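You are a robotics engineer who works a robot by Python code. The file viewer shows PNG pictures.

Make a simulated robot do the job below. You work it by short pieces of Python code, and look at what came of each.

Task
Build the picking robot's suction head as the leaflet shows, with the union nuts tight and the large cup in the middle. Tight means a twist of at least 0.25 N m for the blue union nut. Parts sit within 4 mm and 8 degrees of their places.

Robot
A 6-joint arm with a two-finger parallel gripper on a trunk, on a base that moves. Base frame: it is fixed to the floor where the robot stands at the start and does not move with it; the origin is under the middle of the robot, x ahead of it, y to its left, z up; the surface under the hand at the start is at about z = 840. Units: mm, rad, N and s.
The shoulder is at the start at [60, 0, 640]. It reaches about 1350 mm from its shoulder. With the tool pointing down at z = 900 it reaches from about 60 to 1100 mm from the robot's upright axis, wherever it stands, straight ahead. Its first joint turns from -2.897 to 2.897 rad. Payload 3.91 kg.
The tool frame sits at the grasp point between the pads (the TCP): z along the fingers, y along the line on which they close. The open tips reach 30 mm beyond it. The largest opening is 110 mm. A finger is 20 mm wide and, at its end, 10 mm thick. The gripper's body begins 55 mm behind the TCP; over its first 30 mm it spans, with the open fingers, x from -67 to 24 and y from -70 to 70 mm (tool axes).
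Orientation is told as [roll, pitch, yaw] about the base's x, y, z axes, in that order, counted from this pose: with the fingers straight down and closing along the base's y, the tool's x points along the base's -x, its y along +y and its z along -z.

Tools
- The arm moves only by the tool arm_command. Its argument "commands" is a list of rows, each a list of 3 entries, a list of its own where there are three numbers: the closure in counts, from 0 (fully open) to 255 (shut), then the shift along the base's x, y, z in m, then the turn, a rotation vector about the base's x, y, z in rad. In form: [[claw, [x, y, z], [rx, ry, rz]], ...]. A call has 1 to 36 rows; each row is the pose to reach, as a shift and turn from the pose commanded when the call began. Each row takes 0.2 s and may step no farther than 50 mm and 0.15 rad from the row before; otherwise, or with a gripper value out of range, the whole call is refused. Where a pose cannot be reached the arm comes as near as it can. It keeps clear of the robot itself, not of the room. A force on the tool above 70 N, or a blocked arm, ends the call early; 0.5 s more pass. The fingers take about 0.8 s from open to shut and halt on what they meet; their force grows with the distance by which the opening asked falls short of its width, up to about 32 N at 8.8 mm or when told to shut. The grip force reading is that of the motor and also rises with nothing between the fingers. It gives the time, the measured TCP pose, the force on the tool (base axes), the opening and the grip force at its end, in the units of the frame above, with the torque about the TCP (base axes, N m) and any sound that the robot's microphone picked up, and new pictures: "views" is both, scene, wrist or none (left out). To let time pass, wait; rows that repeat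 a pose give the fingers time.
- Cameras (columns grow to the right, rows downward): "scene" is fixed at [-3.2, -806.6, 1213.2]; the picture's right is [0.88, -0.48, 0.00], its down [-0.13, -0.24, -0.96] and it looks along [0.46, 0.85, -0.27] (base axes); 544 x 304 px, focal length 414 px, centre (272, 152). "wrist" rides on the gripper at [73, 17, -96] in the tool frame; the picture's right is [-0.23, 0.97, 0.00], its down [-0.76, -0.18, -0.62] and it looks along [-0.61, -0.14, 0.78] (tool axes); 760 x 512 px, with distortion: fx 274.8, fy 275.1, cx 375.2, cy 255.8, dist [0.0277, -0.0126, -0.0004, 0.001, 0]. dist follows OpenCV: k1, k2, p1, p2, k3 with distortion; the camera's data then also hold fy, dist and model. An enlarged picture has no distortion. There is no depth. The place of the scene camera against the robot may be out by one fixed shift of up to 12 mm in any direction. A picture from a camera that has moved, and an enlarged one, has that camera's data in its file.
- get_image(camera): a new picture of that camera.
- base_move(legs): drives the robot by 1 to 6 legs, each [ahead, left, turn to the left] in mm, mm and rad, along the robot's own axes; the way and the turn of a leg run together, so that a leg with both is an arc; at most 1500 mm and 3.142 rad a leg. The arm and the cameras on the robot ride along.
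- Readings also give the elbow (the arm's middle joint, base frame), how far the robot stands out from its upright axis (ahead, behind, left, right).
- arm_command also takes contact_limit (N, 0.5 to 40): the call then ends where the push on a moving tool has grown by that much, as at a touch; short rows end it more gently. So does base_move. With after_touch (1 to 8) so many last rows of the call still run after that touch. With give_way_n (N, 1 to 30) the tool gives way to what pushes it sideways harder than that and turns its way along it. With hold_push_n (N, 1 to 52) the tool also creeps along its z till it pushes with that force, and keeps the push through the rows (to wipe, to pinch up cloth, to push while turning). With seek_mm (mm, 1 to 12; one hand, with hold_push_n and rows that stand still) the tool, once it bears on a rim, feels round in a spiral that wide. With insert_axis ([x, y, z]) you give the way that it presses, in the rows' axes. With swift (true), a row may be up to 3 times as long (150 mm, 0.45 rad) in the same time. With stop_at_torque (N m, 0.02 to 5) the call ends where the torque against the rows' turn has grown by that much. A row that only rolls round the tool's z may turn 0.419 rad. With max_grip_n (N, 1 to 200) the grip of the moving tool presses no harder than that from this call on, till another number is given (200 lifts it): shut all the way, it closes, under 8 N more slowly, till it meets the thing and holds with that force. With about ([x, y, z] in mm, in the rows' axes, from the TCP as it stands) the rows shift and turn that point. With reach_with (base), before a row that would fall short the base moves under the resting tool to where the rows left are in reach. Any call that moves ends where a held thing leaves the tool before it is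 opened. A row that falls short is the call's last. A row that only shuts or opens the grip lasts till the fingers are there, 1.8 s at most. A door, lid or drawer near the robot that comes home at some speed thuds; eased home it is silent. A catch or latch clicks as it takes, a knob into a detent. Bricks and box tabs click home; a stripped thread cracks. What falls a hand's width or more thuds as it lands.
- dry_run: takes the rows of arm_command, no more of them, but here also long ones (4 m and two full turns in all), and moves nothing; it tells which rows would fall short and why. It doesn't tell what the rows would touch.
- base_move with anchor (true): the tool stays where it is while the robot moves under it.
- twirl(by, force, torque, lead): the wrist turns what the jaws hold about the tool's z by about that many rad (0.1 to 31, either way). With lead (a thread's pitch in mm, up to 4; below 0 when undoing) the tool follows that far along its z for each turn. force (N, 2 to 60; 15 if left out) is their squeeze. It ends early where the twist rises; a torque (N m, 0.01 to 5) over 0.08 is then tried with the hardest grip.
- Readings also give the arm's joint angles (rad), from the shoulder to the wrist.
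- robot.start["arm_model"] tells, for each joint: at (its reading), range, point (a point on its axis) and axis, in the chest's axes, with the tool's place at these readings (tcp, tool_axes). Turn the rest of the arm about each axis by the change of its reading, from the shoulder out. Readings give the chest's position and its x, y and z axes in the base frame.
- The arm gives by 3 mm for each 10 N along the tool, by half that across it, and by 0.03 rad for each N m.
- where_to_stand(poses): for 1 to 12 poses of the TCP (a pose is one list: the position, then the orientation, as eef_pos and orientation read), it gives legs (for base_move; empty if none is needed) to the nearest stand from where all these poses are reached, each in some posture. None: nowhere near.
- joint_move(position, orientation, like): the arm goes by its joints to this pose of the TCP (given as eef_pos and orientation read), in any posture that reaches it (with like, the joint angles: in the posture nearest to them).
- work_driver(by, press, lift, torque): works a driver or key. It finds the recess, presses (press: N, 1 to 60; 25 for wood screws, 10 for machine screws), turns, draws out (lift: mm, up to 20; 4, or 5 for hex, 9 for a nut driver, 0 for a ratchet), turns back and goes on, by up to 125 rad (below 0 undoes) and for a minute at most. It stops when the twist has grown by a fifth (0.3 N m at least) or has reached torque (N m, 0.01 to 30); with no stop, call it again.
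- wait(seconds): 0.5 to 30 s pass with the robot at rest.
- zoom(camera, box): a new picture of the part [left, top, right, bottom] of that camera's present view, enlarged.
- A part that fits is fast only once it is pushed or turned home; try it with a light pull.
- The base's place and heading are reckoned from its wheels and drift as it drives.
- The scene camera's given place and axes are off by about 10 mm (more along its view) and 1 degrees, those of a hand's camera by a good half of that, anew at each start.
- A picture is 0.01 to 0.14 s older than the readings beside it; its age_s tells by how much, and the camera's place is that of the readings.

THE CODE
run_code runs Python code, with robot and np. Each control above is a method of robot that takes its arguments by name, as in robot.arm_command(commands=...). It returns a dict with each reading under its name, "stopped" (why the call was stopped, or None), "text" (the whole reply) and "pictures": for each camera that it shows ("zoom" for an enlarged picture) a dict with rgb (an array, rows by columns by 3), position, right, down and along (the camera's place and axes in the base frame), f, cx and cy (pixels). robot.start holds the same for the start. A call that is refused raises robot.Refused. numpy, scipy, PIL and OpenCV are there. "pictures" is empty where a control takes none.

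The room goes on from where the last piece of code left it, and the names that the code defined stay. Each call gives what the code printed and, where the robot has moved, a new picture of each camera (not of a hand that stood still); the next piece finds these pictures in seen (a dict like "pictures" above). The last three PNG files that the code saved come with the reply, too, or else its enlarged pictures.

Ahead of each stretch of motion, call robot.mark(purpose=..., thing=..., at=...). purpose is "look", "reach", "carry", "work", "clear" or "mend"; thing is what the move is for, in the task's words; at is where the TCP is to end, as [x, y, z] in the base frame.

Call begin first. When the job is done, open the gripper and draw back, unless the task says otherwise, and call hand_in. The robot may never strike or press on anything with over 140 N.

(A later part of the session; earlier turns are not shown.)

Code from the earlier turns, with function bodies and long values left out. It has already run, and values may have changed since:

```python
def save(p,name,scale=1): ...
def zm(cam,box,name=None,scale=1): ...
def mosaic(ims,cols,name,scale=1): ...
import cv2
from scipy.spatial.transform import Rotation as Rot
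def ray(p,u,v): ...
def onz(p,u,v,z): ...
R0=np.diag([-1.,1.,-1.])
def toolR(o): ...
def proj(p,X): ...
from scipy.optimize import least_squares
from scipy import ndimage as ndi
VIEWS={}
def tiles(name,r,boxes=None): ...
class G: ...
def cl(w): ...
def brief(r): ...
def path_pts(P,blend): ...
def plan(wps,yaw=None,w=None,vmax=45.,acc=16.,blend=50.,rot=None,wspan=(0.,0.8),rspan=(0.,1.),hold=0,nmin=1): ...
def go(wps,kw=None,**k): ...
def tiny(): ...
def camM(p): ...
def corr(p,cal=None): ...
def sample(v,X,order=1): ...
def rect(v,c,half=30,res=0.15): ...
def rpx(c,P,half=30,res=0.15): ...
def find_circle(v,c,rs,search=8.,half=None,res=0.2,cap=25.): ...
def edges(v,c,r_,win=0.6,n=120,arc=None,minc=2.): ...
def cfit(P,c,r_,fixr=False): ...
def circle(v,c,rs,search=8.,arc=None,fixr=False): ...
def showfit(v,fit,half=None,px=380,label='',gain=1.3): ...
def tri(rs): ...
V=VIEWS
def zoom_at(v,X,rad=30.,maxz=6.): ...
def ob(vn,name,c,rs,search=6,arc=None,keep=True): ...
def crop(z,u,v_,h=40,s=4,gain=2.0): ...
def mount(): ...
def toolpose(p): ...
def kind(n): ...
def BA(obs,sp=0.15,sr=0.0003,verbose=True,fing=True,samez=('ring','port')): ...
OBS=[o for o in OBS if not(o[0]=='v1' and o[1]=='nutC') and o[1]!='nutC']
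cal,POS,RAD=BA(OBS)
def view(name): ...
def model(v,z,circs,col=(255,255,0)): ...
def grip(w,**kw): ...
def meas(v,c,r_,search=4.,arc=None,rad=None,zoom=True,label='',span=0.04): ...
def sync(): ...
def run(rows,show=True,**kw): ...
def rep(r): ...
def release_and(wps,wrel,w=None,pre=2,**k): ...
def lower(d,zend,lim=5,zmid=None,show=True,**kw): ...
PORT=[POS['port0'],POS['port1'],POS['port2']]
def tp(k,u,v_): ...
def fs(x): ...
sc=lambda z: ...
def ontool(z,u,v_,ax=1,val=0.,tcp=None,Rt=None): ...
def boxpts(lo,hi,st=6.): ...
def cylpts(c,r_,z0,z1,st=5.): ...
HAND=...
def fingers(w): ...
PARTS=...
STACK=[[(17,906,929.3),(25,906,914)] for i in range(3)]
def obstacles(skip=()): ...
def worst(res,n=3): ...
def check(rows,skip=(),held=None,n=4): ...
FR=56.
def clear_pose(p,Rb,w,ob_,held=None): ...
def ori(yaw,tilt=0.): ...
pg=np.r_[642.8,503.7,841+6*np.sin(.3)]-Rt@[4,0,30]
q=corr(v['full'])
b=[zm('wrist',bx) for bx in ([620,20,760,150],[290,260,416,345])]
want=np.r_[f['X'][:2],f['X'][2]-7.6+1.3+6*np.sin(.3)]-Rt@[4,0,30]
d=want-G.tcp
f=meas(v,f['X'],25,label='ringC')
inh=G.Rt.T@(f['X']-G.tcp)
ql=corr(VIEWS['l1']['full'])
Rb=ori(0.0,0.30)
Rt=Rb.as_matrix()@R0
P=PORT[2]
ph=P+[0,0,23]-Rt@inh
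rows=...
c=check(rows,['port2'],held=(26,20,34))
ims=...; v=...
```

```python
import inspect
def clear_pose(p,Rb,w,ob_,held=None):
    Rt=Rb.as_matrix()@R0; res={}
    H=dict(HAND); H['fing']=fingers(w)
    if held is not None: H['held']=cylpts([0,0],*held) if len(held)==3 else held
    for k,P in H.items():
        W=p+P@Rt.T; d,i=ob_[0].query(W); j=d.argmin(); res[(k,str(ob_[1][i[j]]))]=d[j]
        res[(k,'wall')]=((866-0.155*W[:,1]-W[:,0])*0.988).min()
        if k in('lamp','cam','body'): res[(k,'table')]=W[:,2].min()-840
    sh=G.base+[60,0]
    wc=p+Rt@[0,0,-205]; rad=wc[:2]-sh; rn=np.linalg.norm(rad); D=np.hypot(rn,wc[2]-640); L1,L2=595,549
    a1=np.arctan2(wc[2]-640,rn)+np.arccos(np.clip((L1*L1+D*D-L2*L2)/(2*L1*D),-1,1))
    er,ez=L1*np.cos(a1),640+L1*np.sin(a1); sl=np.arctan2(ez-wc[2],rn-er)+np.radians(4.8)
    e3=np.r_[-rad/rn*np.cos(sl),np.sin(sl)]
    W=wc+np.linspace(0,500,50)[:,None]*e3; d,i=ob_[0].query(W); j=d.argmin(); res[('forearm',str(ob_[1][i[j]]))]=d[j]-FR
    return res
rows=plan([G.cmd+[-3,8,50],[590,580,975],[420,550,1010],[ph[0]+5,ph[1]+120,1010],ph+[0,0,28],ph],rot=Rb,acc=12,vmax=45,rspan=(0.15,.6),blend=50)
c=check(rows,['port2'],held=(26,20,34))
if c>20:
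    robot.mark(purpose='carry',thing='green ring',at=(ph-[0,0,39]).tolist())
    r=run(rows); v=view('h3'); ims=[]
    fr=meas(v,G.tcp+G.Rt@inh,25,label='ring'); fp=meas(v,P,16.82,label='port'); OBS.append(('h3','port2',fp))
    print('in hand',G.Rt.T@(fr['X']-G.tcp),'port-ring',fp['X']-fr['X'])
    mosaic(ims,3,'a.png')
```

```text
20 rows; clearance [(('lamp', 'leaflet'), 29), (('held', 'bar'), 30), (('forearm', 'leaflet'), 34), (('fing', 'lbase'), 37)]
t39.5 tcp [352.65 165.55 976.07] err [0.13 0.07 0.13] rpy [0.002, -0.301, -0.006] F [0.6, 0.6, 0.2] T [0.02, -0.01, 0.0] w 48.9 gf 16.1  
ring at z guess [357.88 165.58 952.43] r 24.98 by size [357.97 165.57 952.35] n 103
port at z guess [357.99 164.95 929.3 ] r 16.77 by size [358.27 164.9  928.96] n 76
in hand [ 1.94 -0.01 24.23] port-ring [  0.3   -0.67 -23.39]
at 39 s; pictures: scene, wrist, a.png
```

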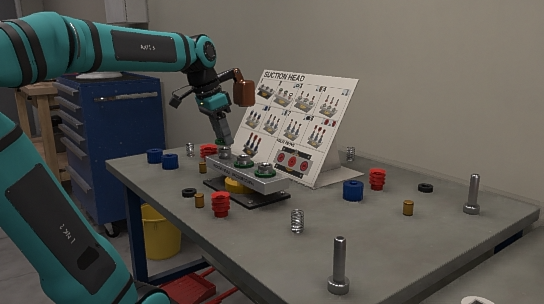

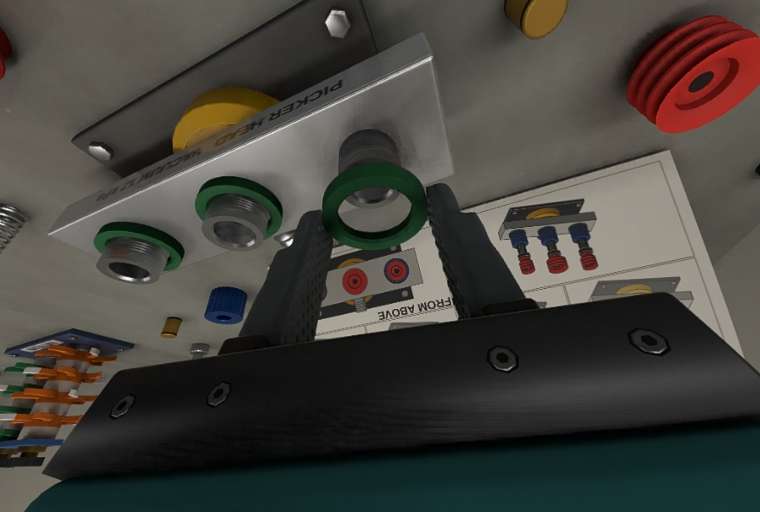

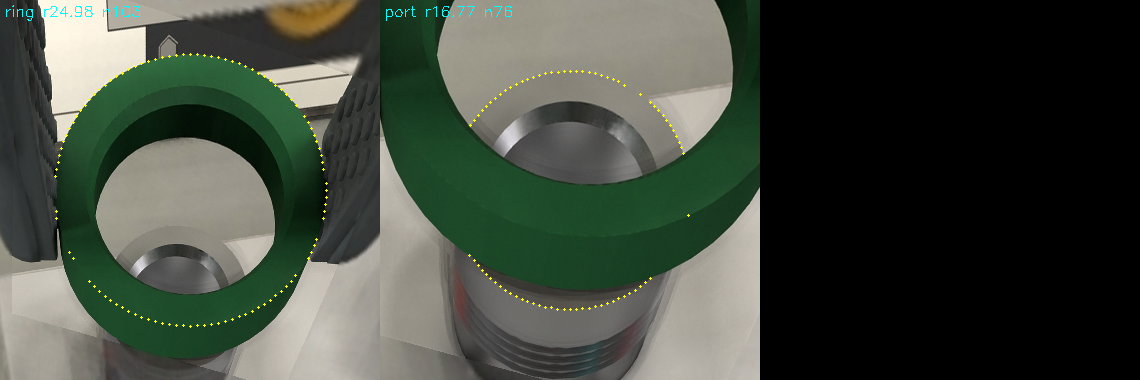

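```python
dd=fp['X']-fr['X']; ims=[]; q=corr(v['full'])
X=onz(q,541,17,869.7); zf=zoom_at(v,X,18)
fa=ob('h3','filtA',X,np.arange(8.5,11,.2),search=4,keep=False)
fb=ob('v2','filtB',[240.5,34,869.7],np.arange(8.5,11,.2),search=4,keep=False)
fc=ob('v0','filtC',[624,-232,869.7],np.arange(8.5,11,.2),search=8,keep=False)
fa2=ob('l1','filtA',[331,269,869.7],np.arange(8.5,11,.2),search=4,keep=False)
zoom_at(v,[383,364,886],35)
ob('h3','cupL',[383,364,886.3],np.arange(27,32,.25),search=6,keep=False); ob('l1','cupL',[383,364,886.3],np.arange(27,32,.25),search=6,keep=False)
ob('l1','colA',[516.5,543.4,849.7],np.arange(15,19,.25),search=4,keep=False);ob('l1','colA',[516.5,543.4,849.7],np.arange(8.5,11,.25),search=4,keep=False)
mosaic(ims,4,'a.png')
r=lower(dd,934)
v=view('p3'); z=zoom_at(v,PORT[2]-[0,0,12],36); save(z,'b.png')
if G.tcp[2]<938.5:
    robot.mark(purpose='clear',thing='green ring',at=[352,165,990]); r=grip(60)
```

```text
h3 filtA [327.76 264.5  869.7 ] 10.5 98
v2 filtB [241.26  33.53 869.7 ] 9.76 65
v0 filtC [ 619.15 -227.41  869.7 ] 10.6 113
l1 filtA [331.88 267.49 869.7 ] 10.51 114
h3 cupL [382.25 363.77 886.3 ] 26.88 102
l1 cupL [385.23 364.69 886.3 ] 26.81 119
l1 colA [518.47 543.61 849.7 ] 18.02 108
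l1 colA [516.36 543.91 849.7 ] 9.27 90
t42.3 tcp [352.68 165.89 936.97] err [-0.14  1.08 -0.01] rpy [0.004, -0.301, -0.006] F [-0.5, -1.0, 0.0] T [0.02, -0.01, 0.0] w 48.9 gf 16.3 stopped in row 10: the force on the tool changed by as much as was ask 
t42.8 tcp [352.9  165.86 936.87] err [ 0.08  1.04 -0.11] rpy [0.004, -0.3, -0.006] F [-1.8, 1.6, 0.9] T [-0.07, 0.03, -0.01] w 60.1 gf 0.0  {'mean force': [-0.36, 0.2, 0.75]}
at 43 s; pictures: scene, wrist, a.png, b.png
```

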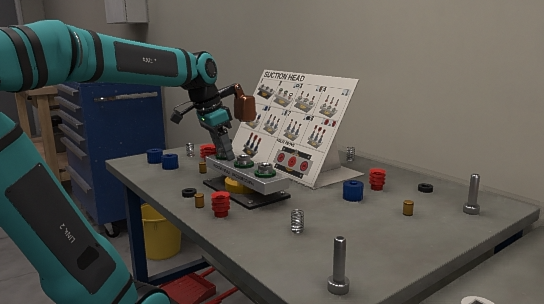

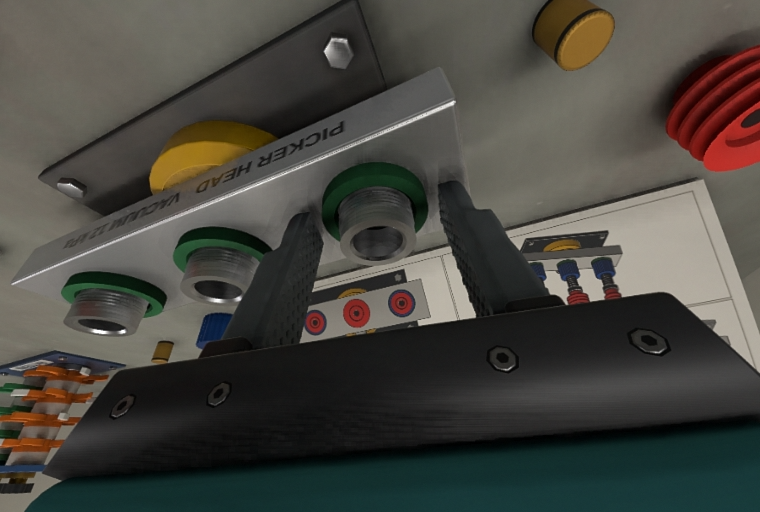

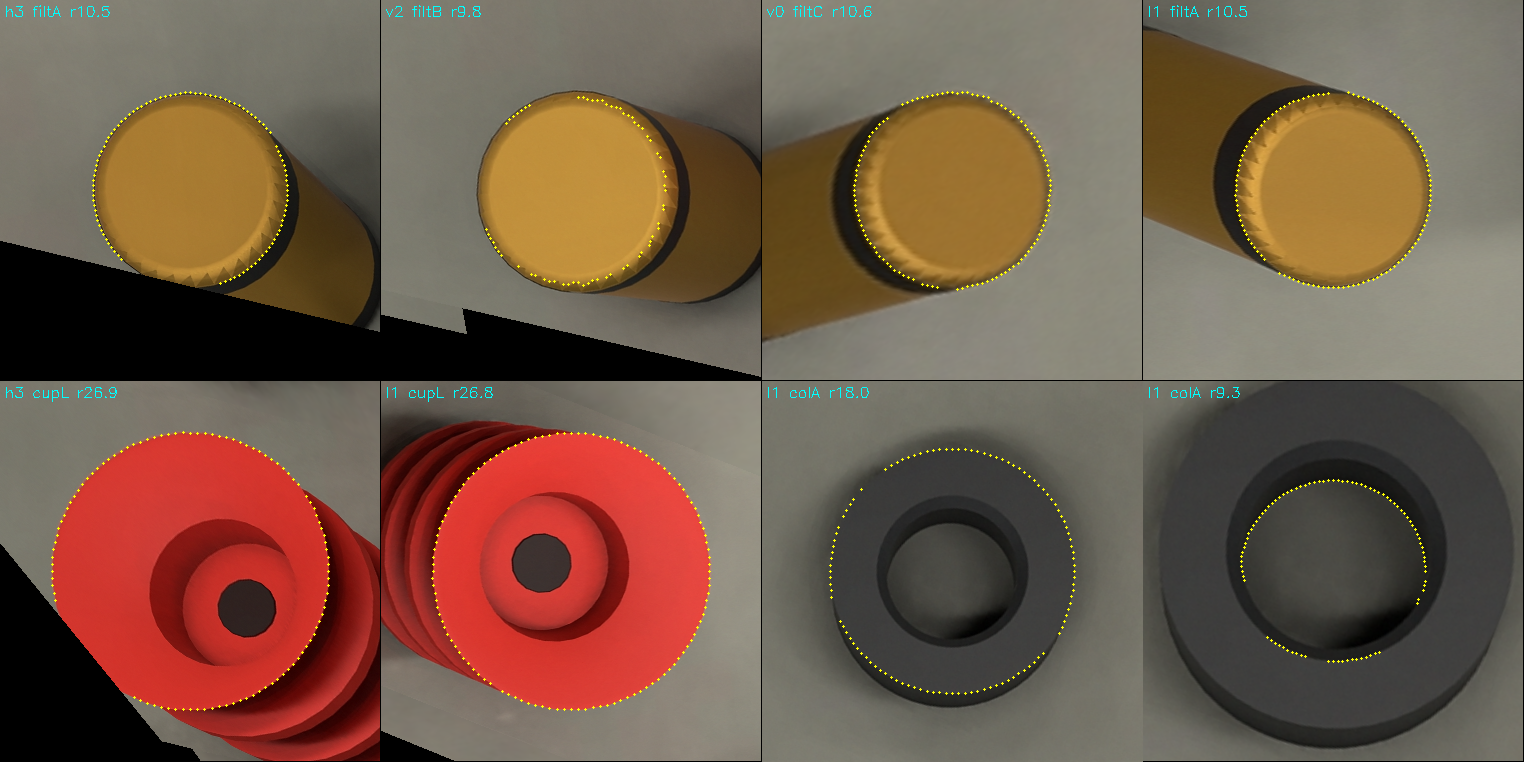

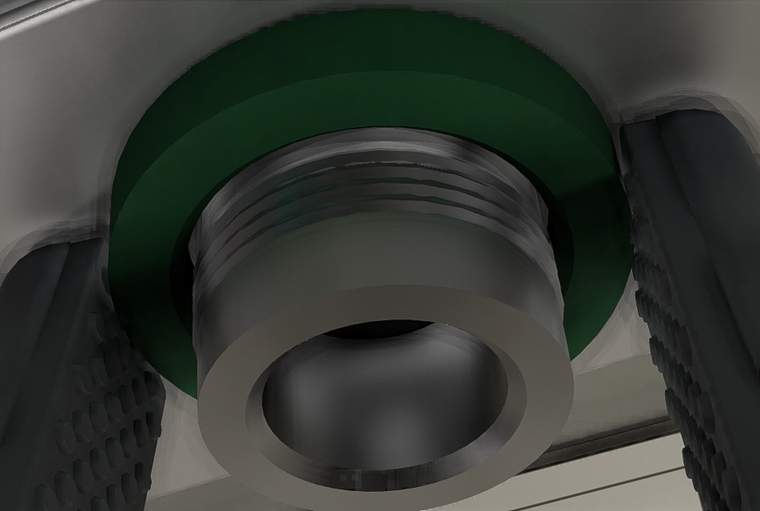

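```python
for vn,i in (('v1',0),('v1',1),('v1',2),('h2',2)):
    vv_=V[vn]; o=corr(vv_['full'])['position']; top=[f for a_,b_,f in OBS if a_==vn and b_==f'port{i}'][0]
    c=o+(top['c']-o)*16.8/top['r']; az=np.degrees(np.arctan2(*(c-o)[[1,0]]))
    out=[]
    for dz in np.arange(15,25,.5):
        P_=edges(vv_,c-[0,0,dz],11.1,0.3,n=200,arc=[(az-40,az+40)],minc=1.0)
        if len(P_)>25: out.append((dz,round(float(np.median(np.hypot(*(P_-c)[:,:2].T))),2)))
    print(vn,i,[(float(a_),b_) for a_,b_ in out])
PARTS['filtA'][:2]=[328.5,265.2]; PARTS['filtB'][:2]=[241.2,34.2]; PARTS['filtC'][:2]=[619.5,-228.7]; PARTS['cupL'][:3]=[382.3,363.8,27]; PARTS['colA'][:3]=[516.5,542.6,18]
def pick(name,z,w,yaw=0.,tilt=0.,up=55,cruise=None,via=None,minc=12,thing=None,skip=(),dry=False,pre=None,**k):
    x,y=PARTS[name][:2]; Rb=ori(yaw,tilt); cruise=G.cmd[2]+up if cruise is None else cruise
    tgt=np.array([x,y,z])
    wps=[np.r_[G.cmd[:2],cruise]]+(via if via is not None else [[x,y,min(cruise,z+(pre or 90))]])+[tgt]
    kk=dict(acc=12,vmax=45,blend=45,rspan=(.2,.75),wspan=(.2,.7)); kk.update(k)
    rows=plan(wps,rot=Rb,w=w,**kk); c=check(rows,[name,*skip])
    if dry or c<minc: print('NOT RUN'); return None
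    robot.mark(purpose='reach',thing=thing,at=tgt.tolist()); return run(rows)
r=pick('filtA',890,38,thing='brass filter',skip=['port2'],minc=0.5)
if r:
    v=view('g4'); ims=[]; f=meas(v,[328.5,265.2,868],10.5,label='filt'); print(f['X']-G.tcp); mosaic([v['tiles'][0],ims[0]],2,'a.png')
```

```text
v1 0 [(16.5, 11.08), (18.0, 11.04)]
v1 1 [(17.5, 11.04)]
v1 2 [(18.0, 11.12)]
h2 2 [(16.5, 11.12), (17.0, 11.24), (18.5, 11.0), (19.0, 11.28), (20.5, 11.08)]
9 rows; clearance [(('fing', 'bar'), 2), (('lamp', 'bar'), 17), (('body', 'bar'), 39), (('lamp', 'port1'), 62)]
t45.0 tcp [328.16 264.93 889.65] err [-0.34 -0.27 -0.35] rpy [-0.003, -0.003, 0.0] F [-0.4, -0.5, -0.2] T [0.01, -0.01, 0.03] w 38.0 gf 0.0  
filt at z guess [328.17 264.5  868.  ] r 10.67 by size [327.12 264.74 869.71] n 109
[ -1.04  -0.19 -19.93]
at 45 s; pictures: scene, wrist, a.png
```

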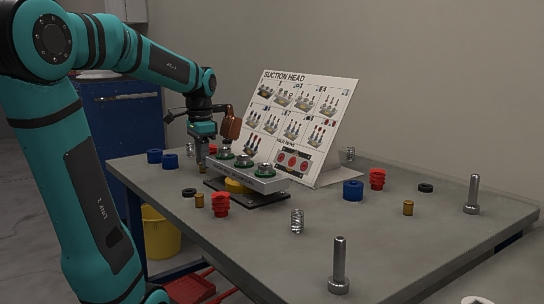

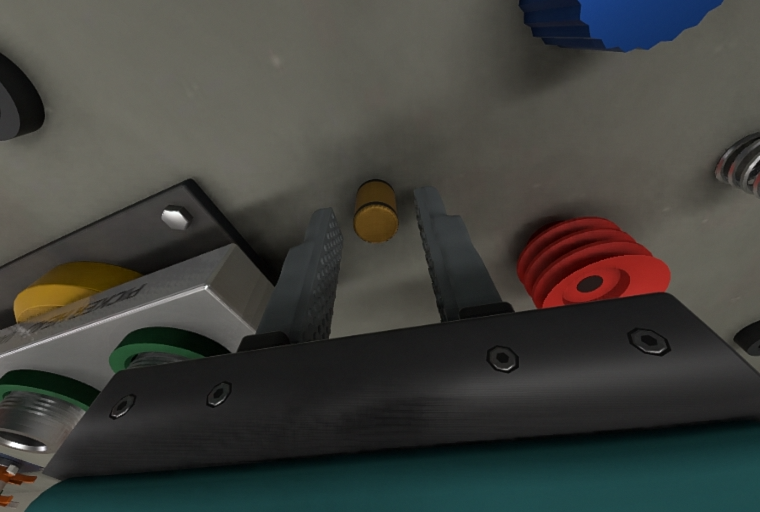

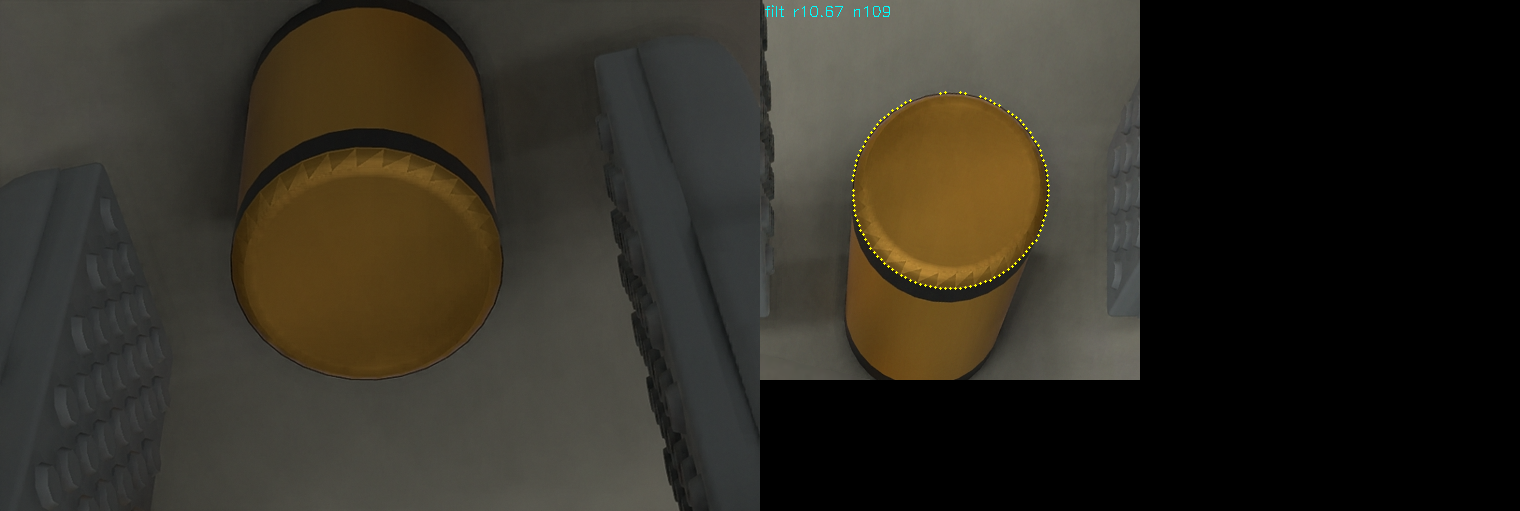

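```python
def check(rows,skip=(),held=None,n=4,first=0):
    ob_=obstacles(skip); best={}; prev=[G.claw,[0,0,0],[0,0,0]]
    for i,row in enumerate(rows):
        if i>=first:
          for t in (0.33,0.67,1.):
            c=prev[0]+(row[0]-prev[0])*t; s_=np.array(prev[1])*(1-t)+np.array(row[1])*t; rv=np.array(prev[2])*(1-t)+np.array(row[2])*t
            for k,d in clear_pose(G.cmd+s_*1000,Rot.from_rotvec(rv)*G.R,110*(1-c/255),ob_,held).items():
                if d<best.get(k,(1e9,))[0]: best[k]=(d,i)
        prev=row
    w_=sorted(best.items(),key=lambda t:t[1][0])[:n]
    print(len(rows),'rows; clearance',', '.join(f'{a_}-{b_} {d:.0f} (row {i})' for (a_,b_),(d,i) in w_)); return w_[0][1][0]
def carry(name,i,inh,ztop,cruise,yaw=0.,tilt=0.,via=None,held=None,thing=None,minc=10,drop=0,dry=False,up=None,**k):
    """take the held feature (tool offset inh) to height ztop over port i"""
    Rb=ori(yaw,tilt); Rt=Rb.as_matrix()@R0; ph=np.r_[PORT[i][:2],ztop]-Rt@inh
    wps=[np.r_[G.cmd[:2],cruise if up is None else up]]+(via or [])+[np.r_[ph[:2],max(cruise,ph[2]+18)],ph]
    kk=dict(acc=12,vmax=45,blend=35,rspan=(.25,.8)); kk.update(k)
    rows=plan(wps,rot=Rb,**kk); c=check(rows,[name,f'port{i}'],held=held)
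    if dry or c<minc: print('NOT RUN'); return None
    PARTS.pop(name,None)
    robot.mark(purpose='carry',thing=thing,at=(ph-[0,0,drop]).tolist()); return run(rows)
r=grip(16)
inh=np.array([0.4,0,21.2])
r=carry('filtA',2,inh,929.3+12+28.8,1010,held=(11,20,50),thing='brass filter',drop=30)
def hover_filter(name,i):
    global ims
    v=view(name); ims=[]
    fr=meas(v,G.tcp+G.Rt@inh,10.6,label='filt',search=2); fp=meas(v,PORT[i],16.8,label='port'); OBS.append((name,f'port{i}',fp))
    fq=meas(v,PORT[i],12.57,label='chamfer',zoom=False,search=2)
    print('in hand',G.Rt.T@(fr['X']-G.tcp),'port-part',fp['X']-fr['X'],fq['X']-fr['X']); mosaic([v['tiles'][1]]+[np.hstack(ims[:2])],2,'a.png'); return fr,fp
if r: fr,fp=hover_filter('h4',2)
```

```text
t46.1 tcp [328.8  265.01 888.87] err [ 0.3  -0.19 -1.13] rpy [-0.003, -0.0, -0.002] F [0.4, 0.4, -0.7] T [-0.01, -0.01, 0.0] w 19.7 gf 12.3  {'mean force': [0.2, 0.11, -0.06]}
9 rows; clearance lamp-bar 19 (row 0), fing-bar 33 (row 0), held-bar 35 (row 8), body-bar 41 (row 0)
t48.3 tcp [358.81 165.76 990.19] err [ 0.72  0.32 -1.11] rpy [0.0, 0.003, -0.001] F [0.6, 0.0, -0.5] T [-0.01, 0.03, -0.01] w 19.7 gf 12.3  
filt at z guess [357.7  165.71 968.99] r 10.63 by size [357.49 165.76 969.34] n 94
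port at z guess [357.5 165.1 929.3] r 16.67 by size [358.   164.98 928.15] n 82
chamfer at z guess [357.5  165.11 929.3 ] r 12.5 by size [357.88 165.02 928.44] n 90
in hand [ 1.26 -0.01 20.85] port-part [  0.51  -0.78 -41.19] [  0.39  -0.74 -40.9 ]
at 48 s; pictures: scene, wrist, a.png
```

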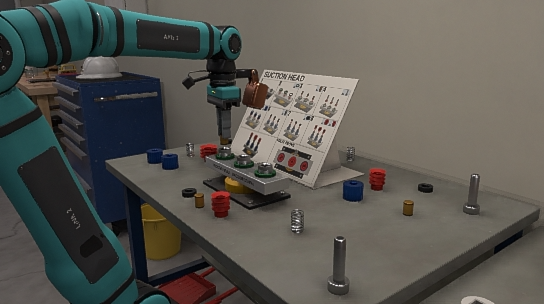

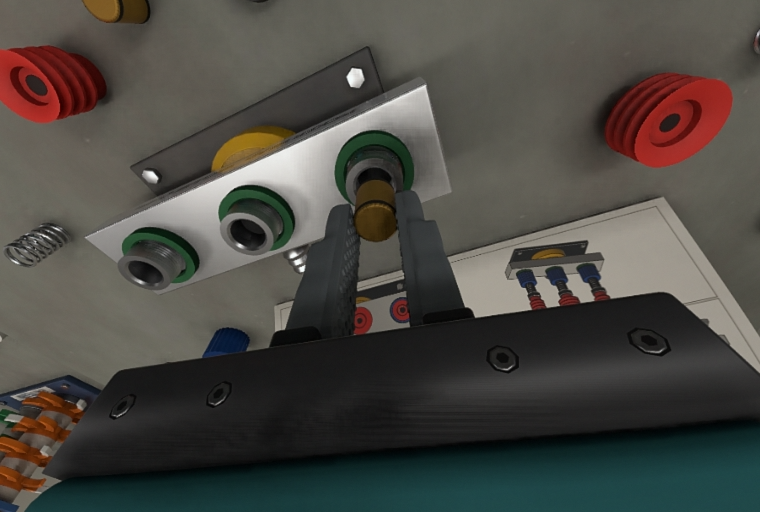

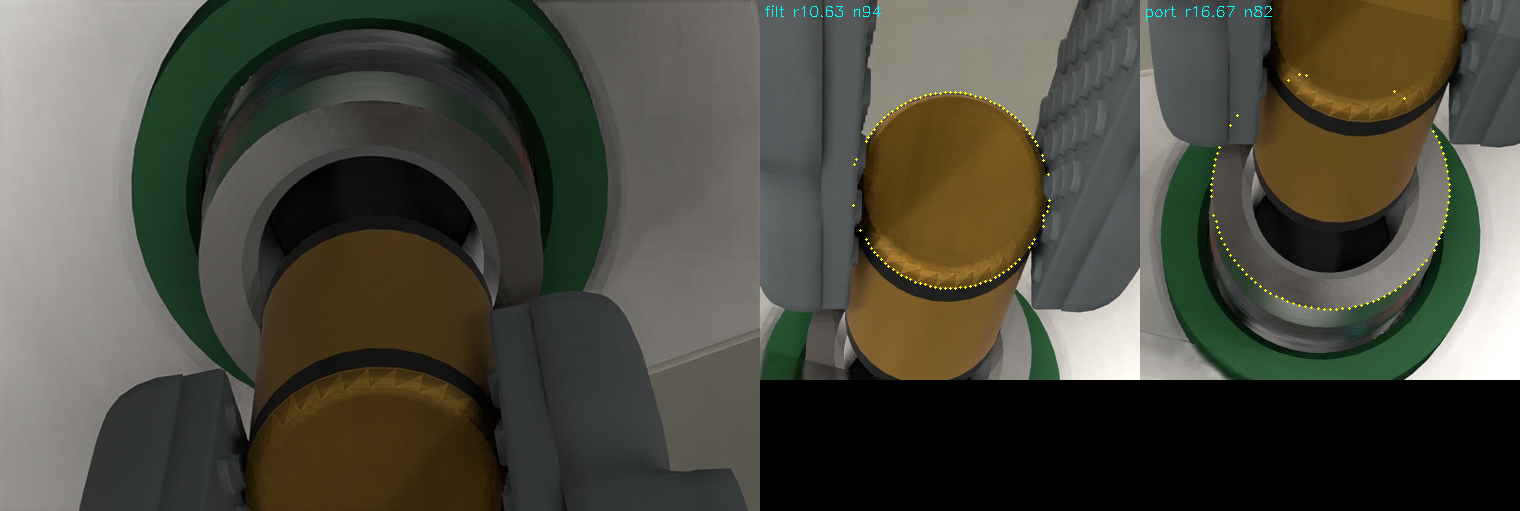

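```python
dd=fp['X']-fr['X']
r=lower(dd,957.5,lim=4)
v=view('p4'); z=zoom_at(v,PORT[2]+[0,0,5],28); save(z,'b.png')
ims=[]; f=meas(v,G.tcp+G.Rt@inh,10.6,label='filt',search=2); fp=meas(v,PORT[2],16.8,label='port'); print(G.Rt.T@(f['X']-G.tcp),f['X']-fp['X'])
```

```text
t50.6 tcp [360.29 164.82 961.14] err [1.69 0.16 0.  ] rpy [0.002, 0.002, -0.002] F [-0.1, 0.0, -1.0] T [-0.01, 0.01, 0.02] w 19.7 gf 11.6 stopped in row 8: the force on the tool changed by as much as was aske 
filt at z guess [359.26 164.81 939.94] r 10.66 by size [358.9  164.88 940.53] n 91
port at z guess [359.51 164.47 929.3 ] r 17.25 by size [357.77 164.86 932.46] n 63
[ 1.35  0.03 20.62] [1.13 0.03 8.07]
at 51 s; pictures: scene, wrist, b.png
```

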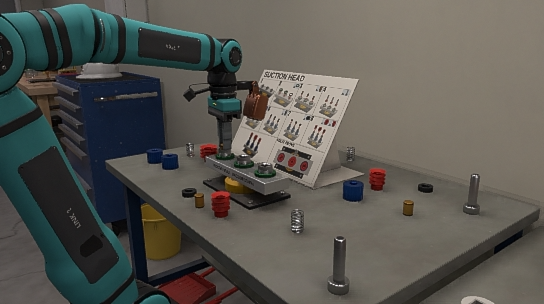

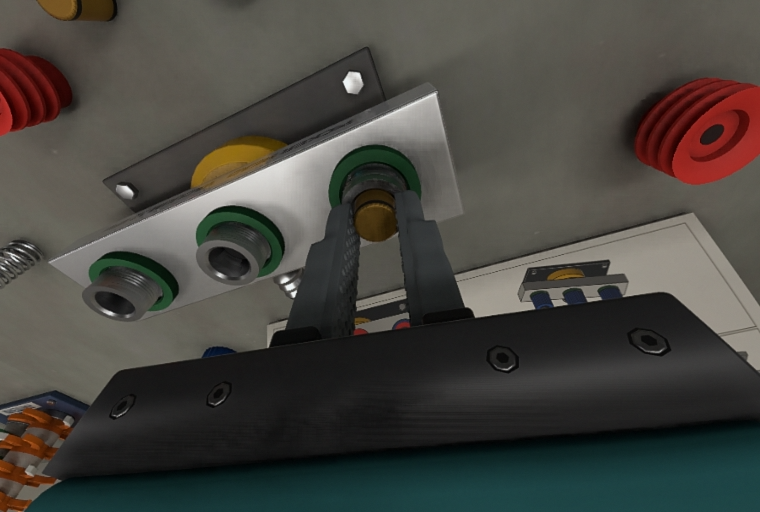

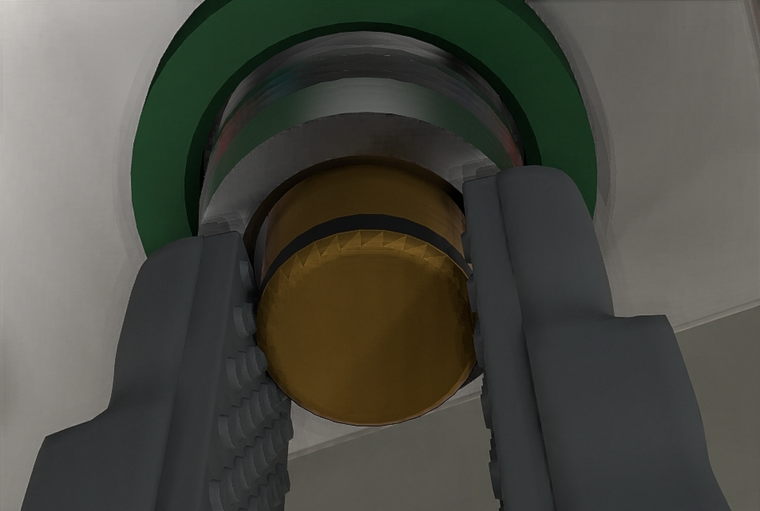

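```python
STACK[2].append((10.5,929,942))
def yaws(name,z,w,cands=np.arange(-1.6,1.7,0.2),tilt=0.):
    ob_=obstacles([name])
    for yw in cands: print('  ',round(yw,1),worst(clear_pose(np.r_[PARTS[name][:2],z],ori(yw,tilt),w,ob_)))
robot.mark(purpose='clear',thing='brass filter',at=[358,165,1000]); r=grip(32)
yaws('filtB',890,36,np.arange(-1.2,1.3,.3))
```

```text
t51.1 tcp [359.81 164.32 961.27] err [ 1.2  -0.34  0.14] rpy [0.002, 0.003, -0.002] F [0.5, 0.1, 0.6] T [-0.01, -0.02, 0.03] w 31.8 gf 0.2  {'mean force': [0.28, 0.02, 0.08]}
   -1.2 [(('lamp', 'cupB'), 36), (('fing', 'cupB'), 43), (('body', 'bar'), 57)]
   -0.9 [(('lamp', 'cupB'), 36), (('fing', 'cupB'), 37), (('body', 'bar'), 57)]
   -0.6 [(('lamp', 'bar'), 19), (('fing', 'cupB'), 28), (('body', 'bar'), 60)]
   -0.3 [(('lamp', 'port0'), 9), (('fing', 'cupB'), 20), (('body', 'cupB'), 59)]
   0.0 [(('lamp', 'port0'), 10), (('fing', 'cupB'), 16), (('body', 'cupB'), 59)]
   0.3 [(('lamp', 'port1'), 2), (('fing', 'cupB'), 17), (('body', 'cupB'), 59)]
   0.6 [(('lamp', 'port1'), 1), (('fing', 'cupB'), 16), (('body', 'cupB'), 59)]
   0.9 [(('lamp', 'port1'), 2), (('fing', 'cupB'), 17), (('body', 'cupB'), 59)]
   1.2 [(('lamp', 'bar'), 16), (('fing', 'cupB'), 24), (('body', 'bar'), 57)]
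at 51 s; pictures: scene, wrist
```

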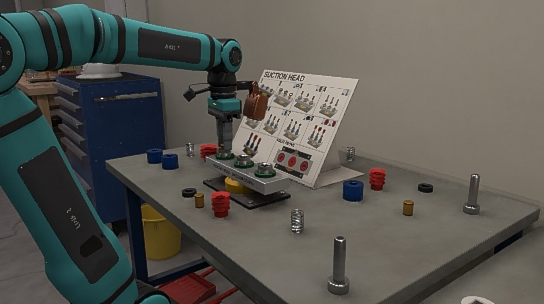

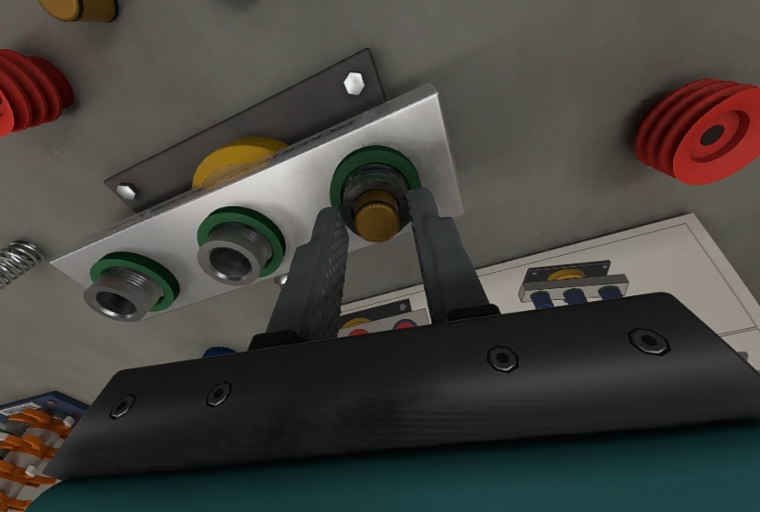

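```python
r=pick('filtB',890,36,yaw=-0.75,thing='brass filter',skip=['port2'],up=45,minc=15)
if r:
    v=view('g5'); ims=[]; f=meas(v,[241.2,34.2,868.5],10.6,label='filt'); inh=G.Rt.T@(f['X']-G.tcp); print(inh); mosaic([v['tiles'][0],ims[0]],2,'a.png')
```

```text
14 rows; clearance fing-bar 27 (row 0), lamp-bar 28 (row 13), fing-cupB 33 (row 12), fing-port1 48 (row 4)
t55.1 tcp [240.36  32.86 890.41] err [-0.84 -1.34  0.41] rpy [-0.004, 0.002, -0.754] F [0.0, -0.2, -0.7] T [0.0, 0.01, -0.02] w 35.8 gf 0.1  
filt at z guess [239.39  32.09 868.5 ] r 10.55 by size [239.56  31.85 868.03] n 117
[-0.16 -1.21 22.39]
at 55 s; pictures: scene, wrist, a.png
```

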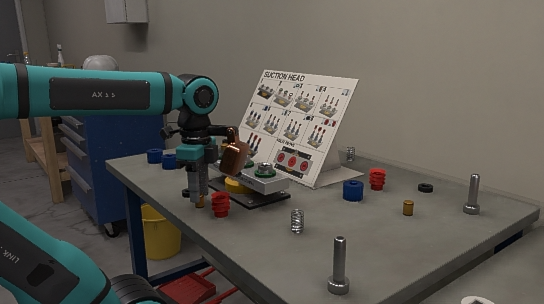

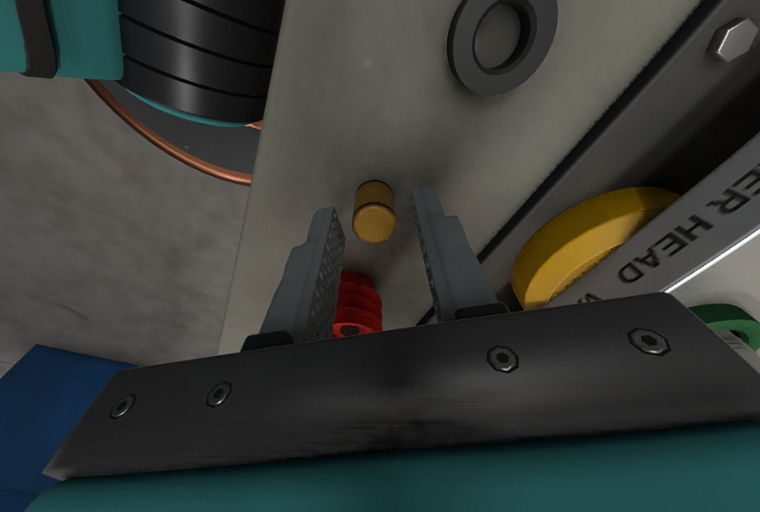

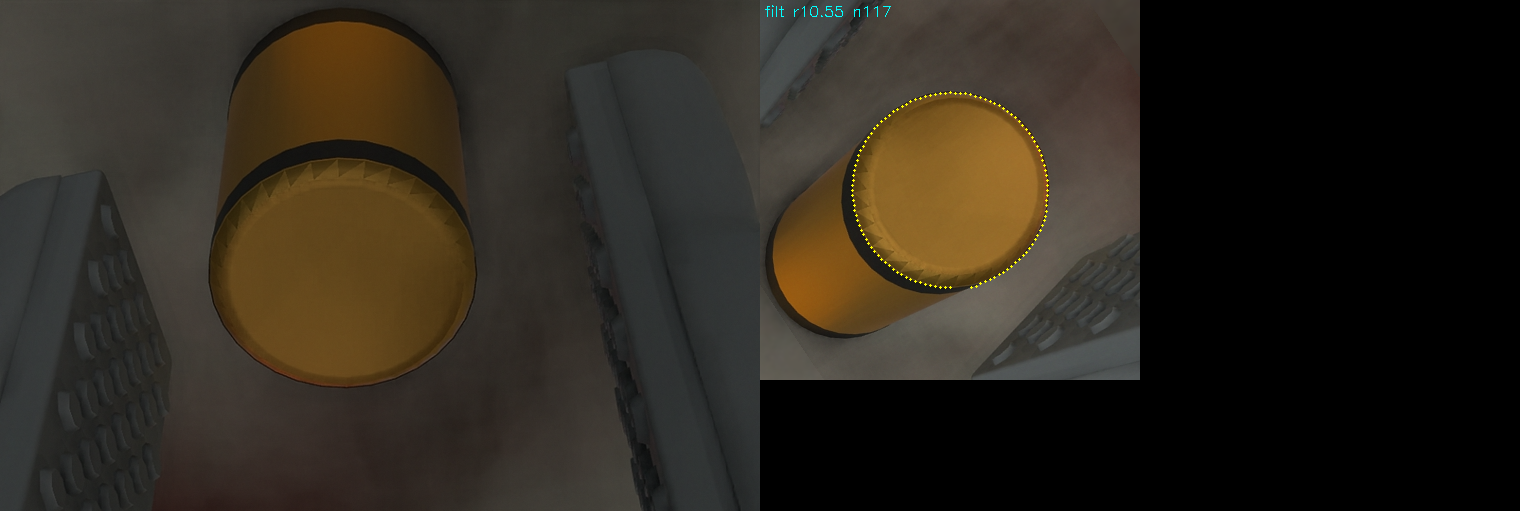

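```python
def close_on(w,X,keepx=0.,dz=0.,**kw):
    """shut on the part at X, centring on it on the way"""
    e=G.Rt.T@(X-G.tcp); yh=G.Rt[:,1]; xh=np.cross(yh,[0,0,-1.]); xh/=np.linalg.norm(xh)
    d=yh*e[1]+[0,0,dz]
    if keepx is not None: d=d+xh*((X-G.tcp)@xh-keepx)
    if np.linalg.norm(d)<0.7: r=grip(w,**kw); return r,np.zeros(3)
    s_=(d/1000).tolist(); mid=G.claw+(cl(w)-G.claw)*0.3
    return run([[mid,s_,[0,0,0]],[cl(w),s_,[0,0,0]]],**kw),d
Xf=f['X']; q=corr(v['full']); ims=[]
X=onz(q,503,42,849.7); zoom_at(v,X,24); fcb=ob('g5','colB',X,np.arange(17.5,18.6,.2),search=5,keep=False); PARTS['colB'][:3]=[*fcb['c'][:2],18]
r,d=close_on(16,Xf)
inh=np.array([0,0,22.0])
r=carry('filtB',1,inh,929.3+12+28.8,1010,yaw=-0.75,held=(11,20,50),thing='brass filter',drop=30)
if r: fr,fp=hover_filter('h5',1)
```

```text
g5 colB [241.04 114.87 849.7 ] 18.22 81
t55.7 tcp [239.7   33.86 890.18] err [-0.75  0.62  0.17] rpy [-0.005, 0.004, -0.752] F [-0.3, 1.1, -0.1] T [0.01, 0.0, 0.03] w 19.9 gf 12.9  
10 rows; clearance lamp-bar 31 (row 0), fing-cupB 33 (row 0), held-bar 36 (row 9), held-cupB 40 (row 0)
t59.0 tcp [371.39  75.15 991.93] err [-0.15 -1.26 -0.17] rpy [-0.004, 0.002, -0.753] F [-0.2, -0.1, -0.1] T [-0.02, 0.0, 0.0] w 19.9 gf 13.1  
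filt at z guess [371.13  75.1  969.93] r 10.64 by size [370.97  75.34 970.39] n 95
port at z guess [368.95  80.1  929.38] r 17.43 by size [367.63  81.97 934.84] n 53
chamfer at z guess [371.77  75.16 929.38] r 12.61 by size [371.63  75.36 929.91] n 86
in hand [ 0.39 -0.06 21.54] port-part [ -3.34   6.64 -35.55] [  0.66   0.02 -40.48]
at 59 s; pictures: scene, wrist, a.png
```

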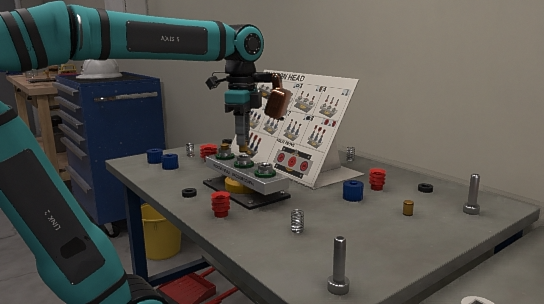

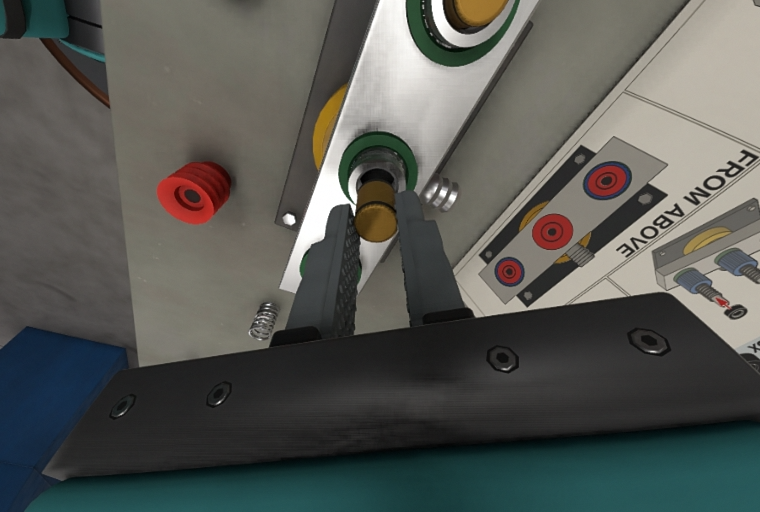

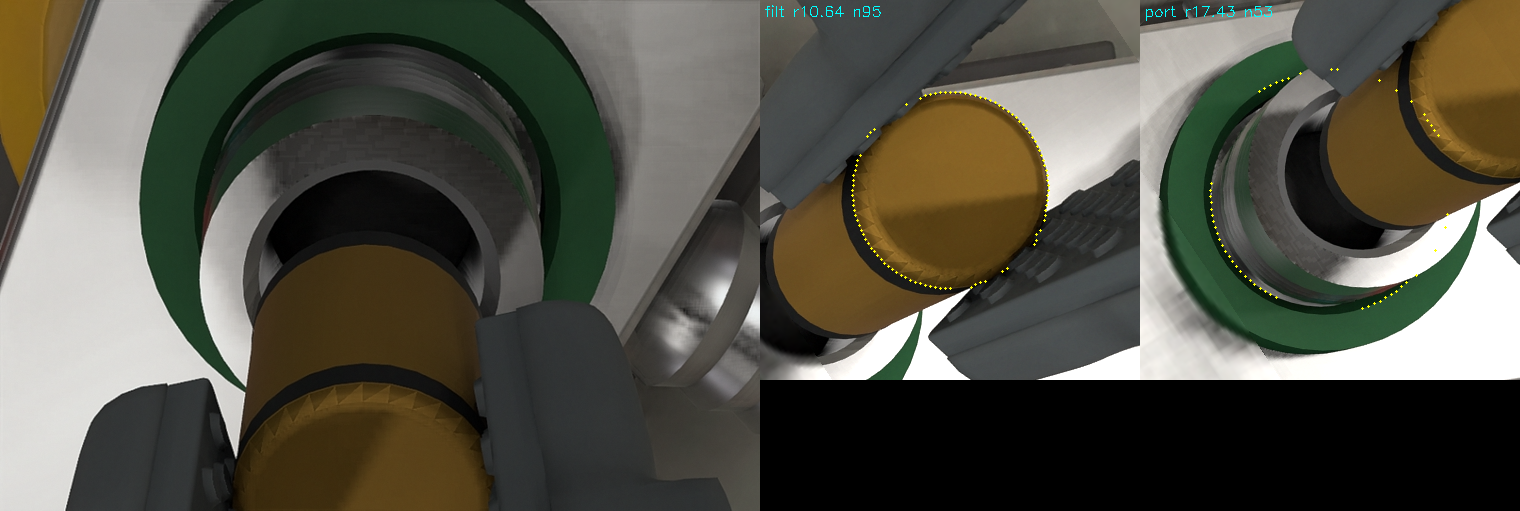

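```python
OBS.pop(); v=V['h5']; ims=[]
fq=meas(v,PORT[1],12.57,label='chamfer',zoom=False,search=2)
fp=meas(v,fq['X'],16.8,label='port',zoom=False,search=0); OBS.append(('h5','port1',fp))
def hover_filter(name,i):
    global ims
    v=view(name); ims=[]
    fr=meas(v,G.tcp+G.Rt@inh,10.6,label='filt',search=2); zoom_at(v,PORT[i],24)
    fq=meas(v,PORT[i],12.57,label='chamfer',zoom=False,search=2.2); fp=meas(v,fq['X'],16.8,label='port',zoom=False,search=0); OBS.append((name,f'port{i}',fp))
    print('in hand',G.Rt.T@(fr['X']-G.tcp),'port-part',fp['X']-fr['X'],fq['X']-fr['X']); mosaic([v['tiles'][1]]+[np.hstack(ims[::2])],2,'a.png'); return fr,fp,fq
dd=(fp['X']+fq['X'])/2-fr['X']; print(dd)
if np.linalg.norm(dd[:2])<1.5:
    r=lower(dd+[0,-0.2,0],958,lim=4)
    v=view('p5'); z=zoom_at(v,PORT[1]+[0,0,5],28); save(z,'b.png')
    if G.cmd[2]<963.5:
        STACK[1].append((10.5,929,942)); robot.mark(purpose='clear',thing='brass filter',at=[371,76,1000]); r=grip(32)
yaws('filtC',890,36,np.arange(-1.2,.7,.3))
```

```text
chamfer at z guess [371.77  75.16 929.38] r 12.61 by size [371.63  75.36 929.91] n 86
port at z guess [371.65  75.33 929.91] r 16.77 by size [371.72  75.23 929.65] n 77
[  0.7   -0.04 -40.61]
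t60.6 tcp [371.11  76.12 977.66] err [-1.14 -0.05 -0.03] rpy [-0.006, 0.005, -0.753] F [-0.7, -0.8, -0.2] T [-0.02, 0.01, 0.0] w 19.9 gf 12.5 stopped in row 6: the force on the tool changed by as much as was aske 
   -1.2 [(('lamp', 'stemB'), 72), (('body', 'stemB'), 74), (('lamp', 'table'), 82)]
   -0.9 [(('lamp', 'stemB'), 45), (('body', 'stemB'), 74), (('lamp', 'table'), 82)]
   -0.6 [(('lamp', 'stemB'), 11), (('body', 'stemB'), 80), (('lamp', 'table'), 82)]
   -0.3 [(('lamp', 'stemB'), 6), (('fing', 'nutC'), 81), (('body', 'stemB'), 81)]
   0.0 [(('lamp', 'stemB'), 4), (('body', 'stemB'), 75), (('fing', 'nutC'), 79)]
   0.3 [(('lamp', 'stemB'), 20), (('body', 'stemB'), 75), (('fing', 'nutC'), 81)]
   0.6 [(('lamp', 'stemB'), 54), (('body', 'stemB'), 67), (('fing', 'nutC'), 79)]
at 61 s; pictures: scene, wrist, b.png
```

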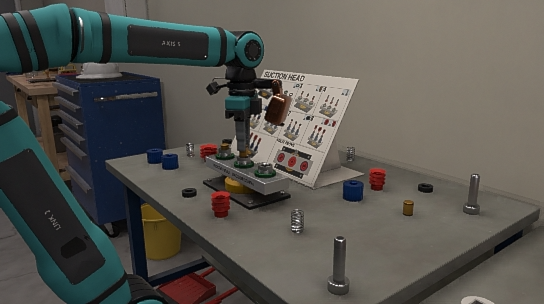

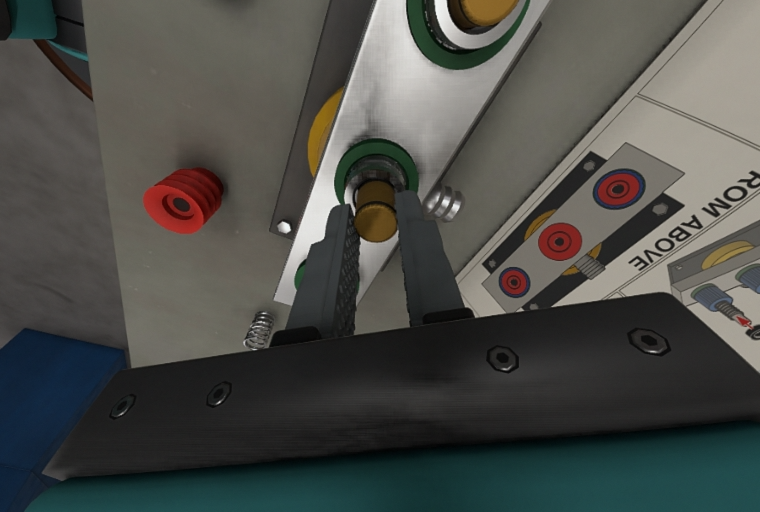

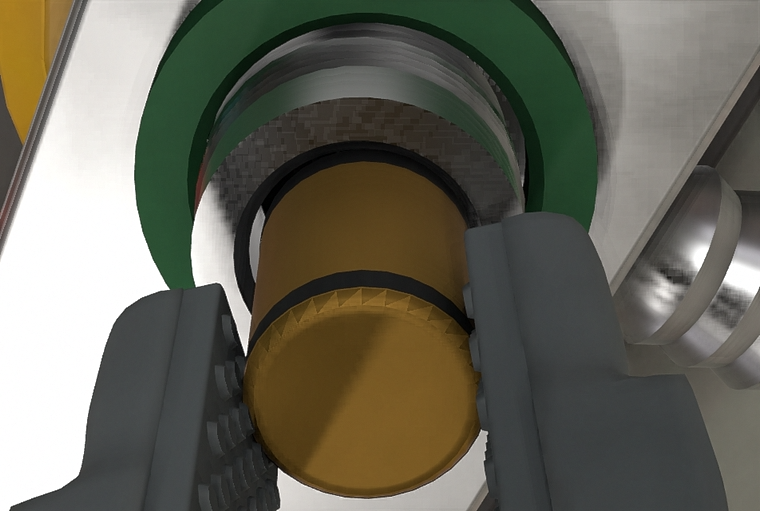

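```python
ims=[]
fr=meas(v,G.tcp+G.Rt@inh,10.6,label='filt',search=2,zoom=False); fq=meas(v,PORT[1],12.57,label='chamfer',zoom=False,search=2.2); fp=meas(v,fq['X'],16.8,label='port',zoom=False,search=0)
print('in hand',G.Rt.T@(fr['X']-G.tcp),fq['X']-fr['X'],fp['X']-fr['X'], 'tool axes',G.Rt.T@(fq['X']-fr['X']))
mosaic(ims,3,'a.png')
```

```text
filt at z guess [370.77  76.06 955.66] r 10.62 by size [370.68  76.19 955.92] n 98
chamfer at z guess [370.1   74.18 929.38] r 12.07 by size [371.66  71.75 923.69] n 32
port at z guess [371.99  71.23 923.69] r 16.49 by size [372.73  70.06 921.01] n 38
in hand [ 0.26 -0.11 21.75] [  0.98  -4.44 -32.22] [  2.05  -6.13 -34.91] tool axes [-3.9  -2.38 32.22]
at 61 s; pictures: a.png
```

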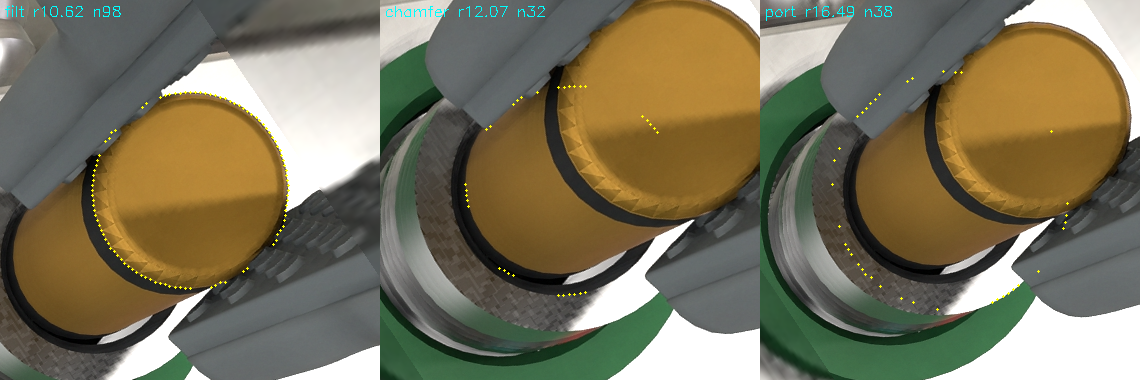

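```python
def mfit(v,c,spec,search=2.5,sz=0.7,label='',zoom=None,show=True,win=0.35,half=None):
    """spec: (radius, dz, half-angle or (from,to) about the camera's side[, sign]); returns the centre"""
    c=np.array(c,float); z0=c[2]
    if zoom: zoom_at(v,c,zoom)
    q=v.get('fix',corr)(v['full']); o=q['position']; az=np.degrees(np.arctan2(o[1]-c[1],o[0]-c[0]))
    arcs=[[(az+a_,az+b_) for a_,b_ in ([(-s_[2],s_[2])] if np.isscalar(s_[2]) else s_[2])] for s_ in spec]
    if search>0:
        gs=np.arange(-search,search+.01,0.15); DX,DY=np.meshgrid(gs,gs,indexing='ij'); S=np.zeros(DX.shape)
        for s_,ar in zip(spec,arcs):
            hf=s_[0]+search+2; res=0.1; cc=c+[0,0,s_[1]]
            g=ndi.gaussian_filter(rect(v,cc,hf,res),(2,2,0)); gx=-np.gradient(g,axis=0)/res; gy=-np.gradient(g,axis=1)/res
            th=np.radians(np.concatenate([np.linspace(a_,b_,max(4,int((b_-a_)/4))) for a_,b_ in ar]))
            I=np.rint((hf-(DX[...,None]+s_[0]*np.cos(th)))/res).astype(int); J=np.rint((hf-(DY[...,None]+s_[0]*np.sin(th)))/res).astype(int)
            gr=np.linalg.norm(gx[I,J]*np.cos(th)[:,None]+gy[I,J]*np.sin(th)[:,None],axis=-1)
            S+=np.sqrt(np.minimum(gr,60)).sum(-1)
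        i,j=np.unravel_index(S.argmax(),S.shape); c[:2]+=[gs[i],gs[j]]
    for w_ in (win+0.15,win):
        E=[edges(v,c+[0,0,s_[1]],s_[0],w_,n=160,arc=ar,minc=1.2) for s_,ar in zip(spec,arcs)]
        def res_(x):
            out=[]
            for s_,P in zip(spec,E):
                if len(P): W=o+(P-o)*((x[2]+s_[1]-o[2])/(P[:,2]-o[2]))[:,None]; out.append(np.hypot(W[:,0]-x[0],W[:,1]-x[1])-s_[0])
            return np.concatenate(out)
        s=least_squares(lambda x:np.r_[res_(x),[(x[2]-z0)/sz*0.03]*9],c,loss='cauchy',f_scale=0.08); c=s.x
    e=res_(c); n=int((np.abs(e)<0.15).sum())
    if show:
        hf=half or max(s_[0] for s_ in spec)+7; rs_=2*hf/380; im=np.clip(rect(v,c,hf,rs_)*1.5,0,255).astype(np.uint8).copy()
        P=np.concatenate(E); W=o+(P-o)*((c[2]-o[2])/(P[:,2]-o[2]))[:,None]
        for u,ee in zip(rpx(c,W,hf,rs_),e): cv2.circle(im,(int(round(u[0])),int(round(u[1]))),1,(255,255,0) if abs(ee)<.15 else (255,0,255),-1)
        cv2.putText(im,f'{label} {n}/{len(e)}',(4,16),0,0.5,(0,255,255),1); ims.append(im)
    print(label,c,f'inl {n}/{len(e)}'); return c
ims=[]
pp=mfit(v,PORT[1],[(16.8,0,85),(12.57,0,85)],label='port')
print(pp-fr['X'],G.Rt.T@(pp-fr['X']))
pp5=mfit(V['h5'],PORT[1],[(16.8,0,85),(12.57,0,85)],label='port h5')
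lb=mfit(v,fr['X']-[0,0,24.5],[(10.6,0,75)],label='lower band',sz=0.3)
mosaic(ims,3,'a.png')
```

```text
port [370.49  75.51 929.46] inl 133/140
[ -0.19  -0.68 -26.46] [-0.45 -0.47 26.46]
port h5 [371.71  75.25 929.59] inl 136/144
lower band [370.58  76.47 931.44] inl 61/63
at 61 s; pictures: a.png
```

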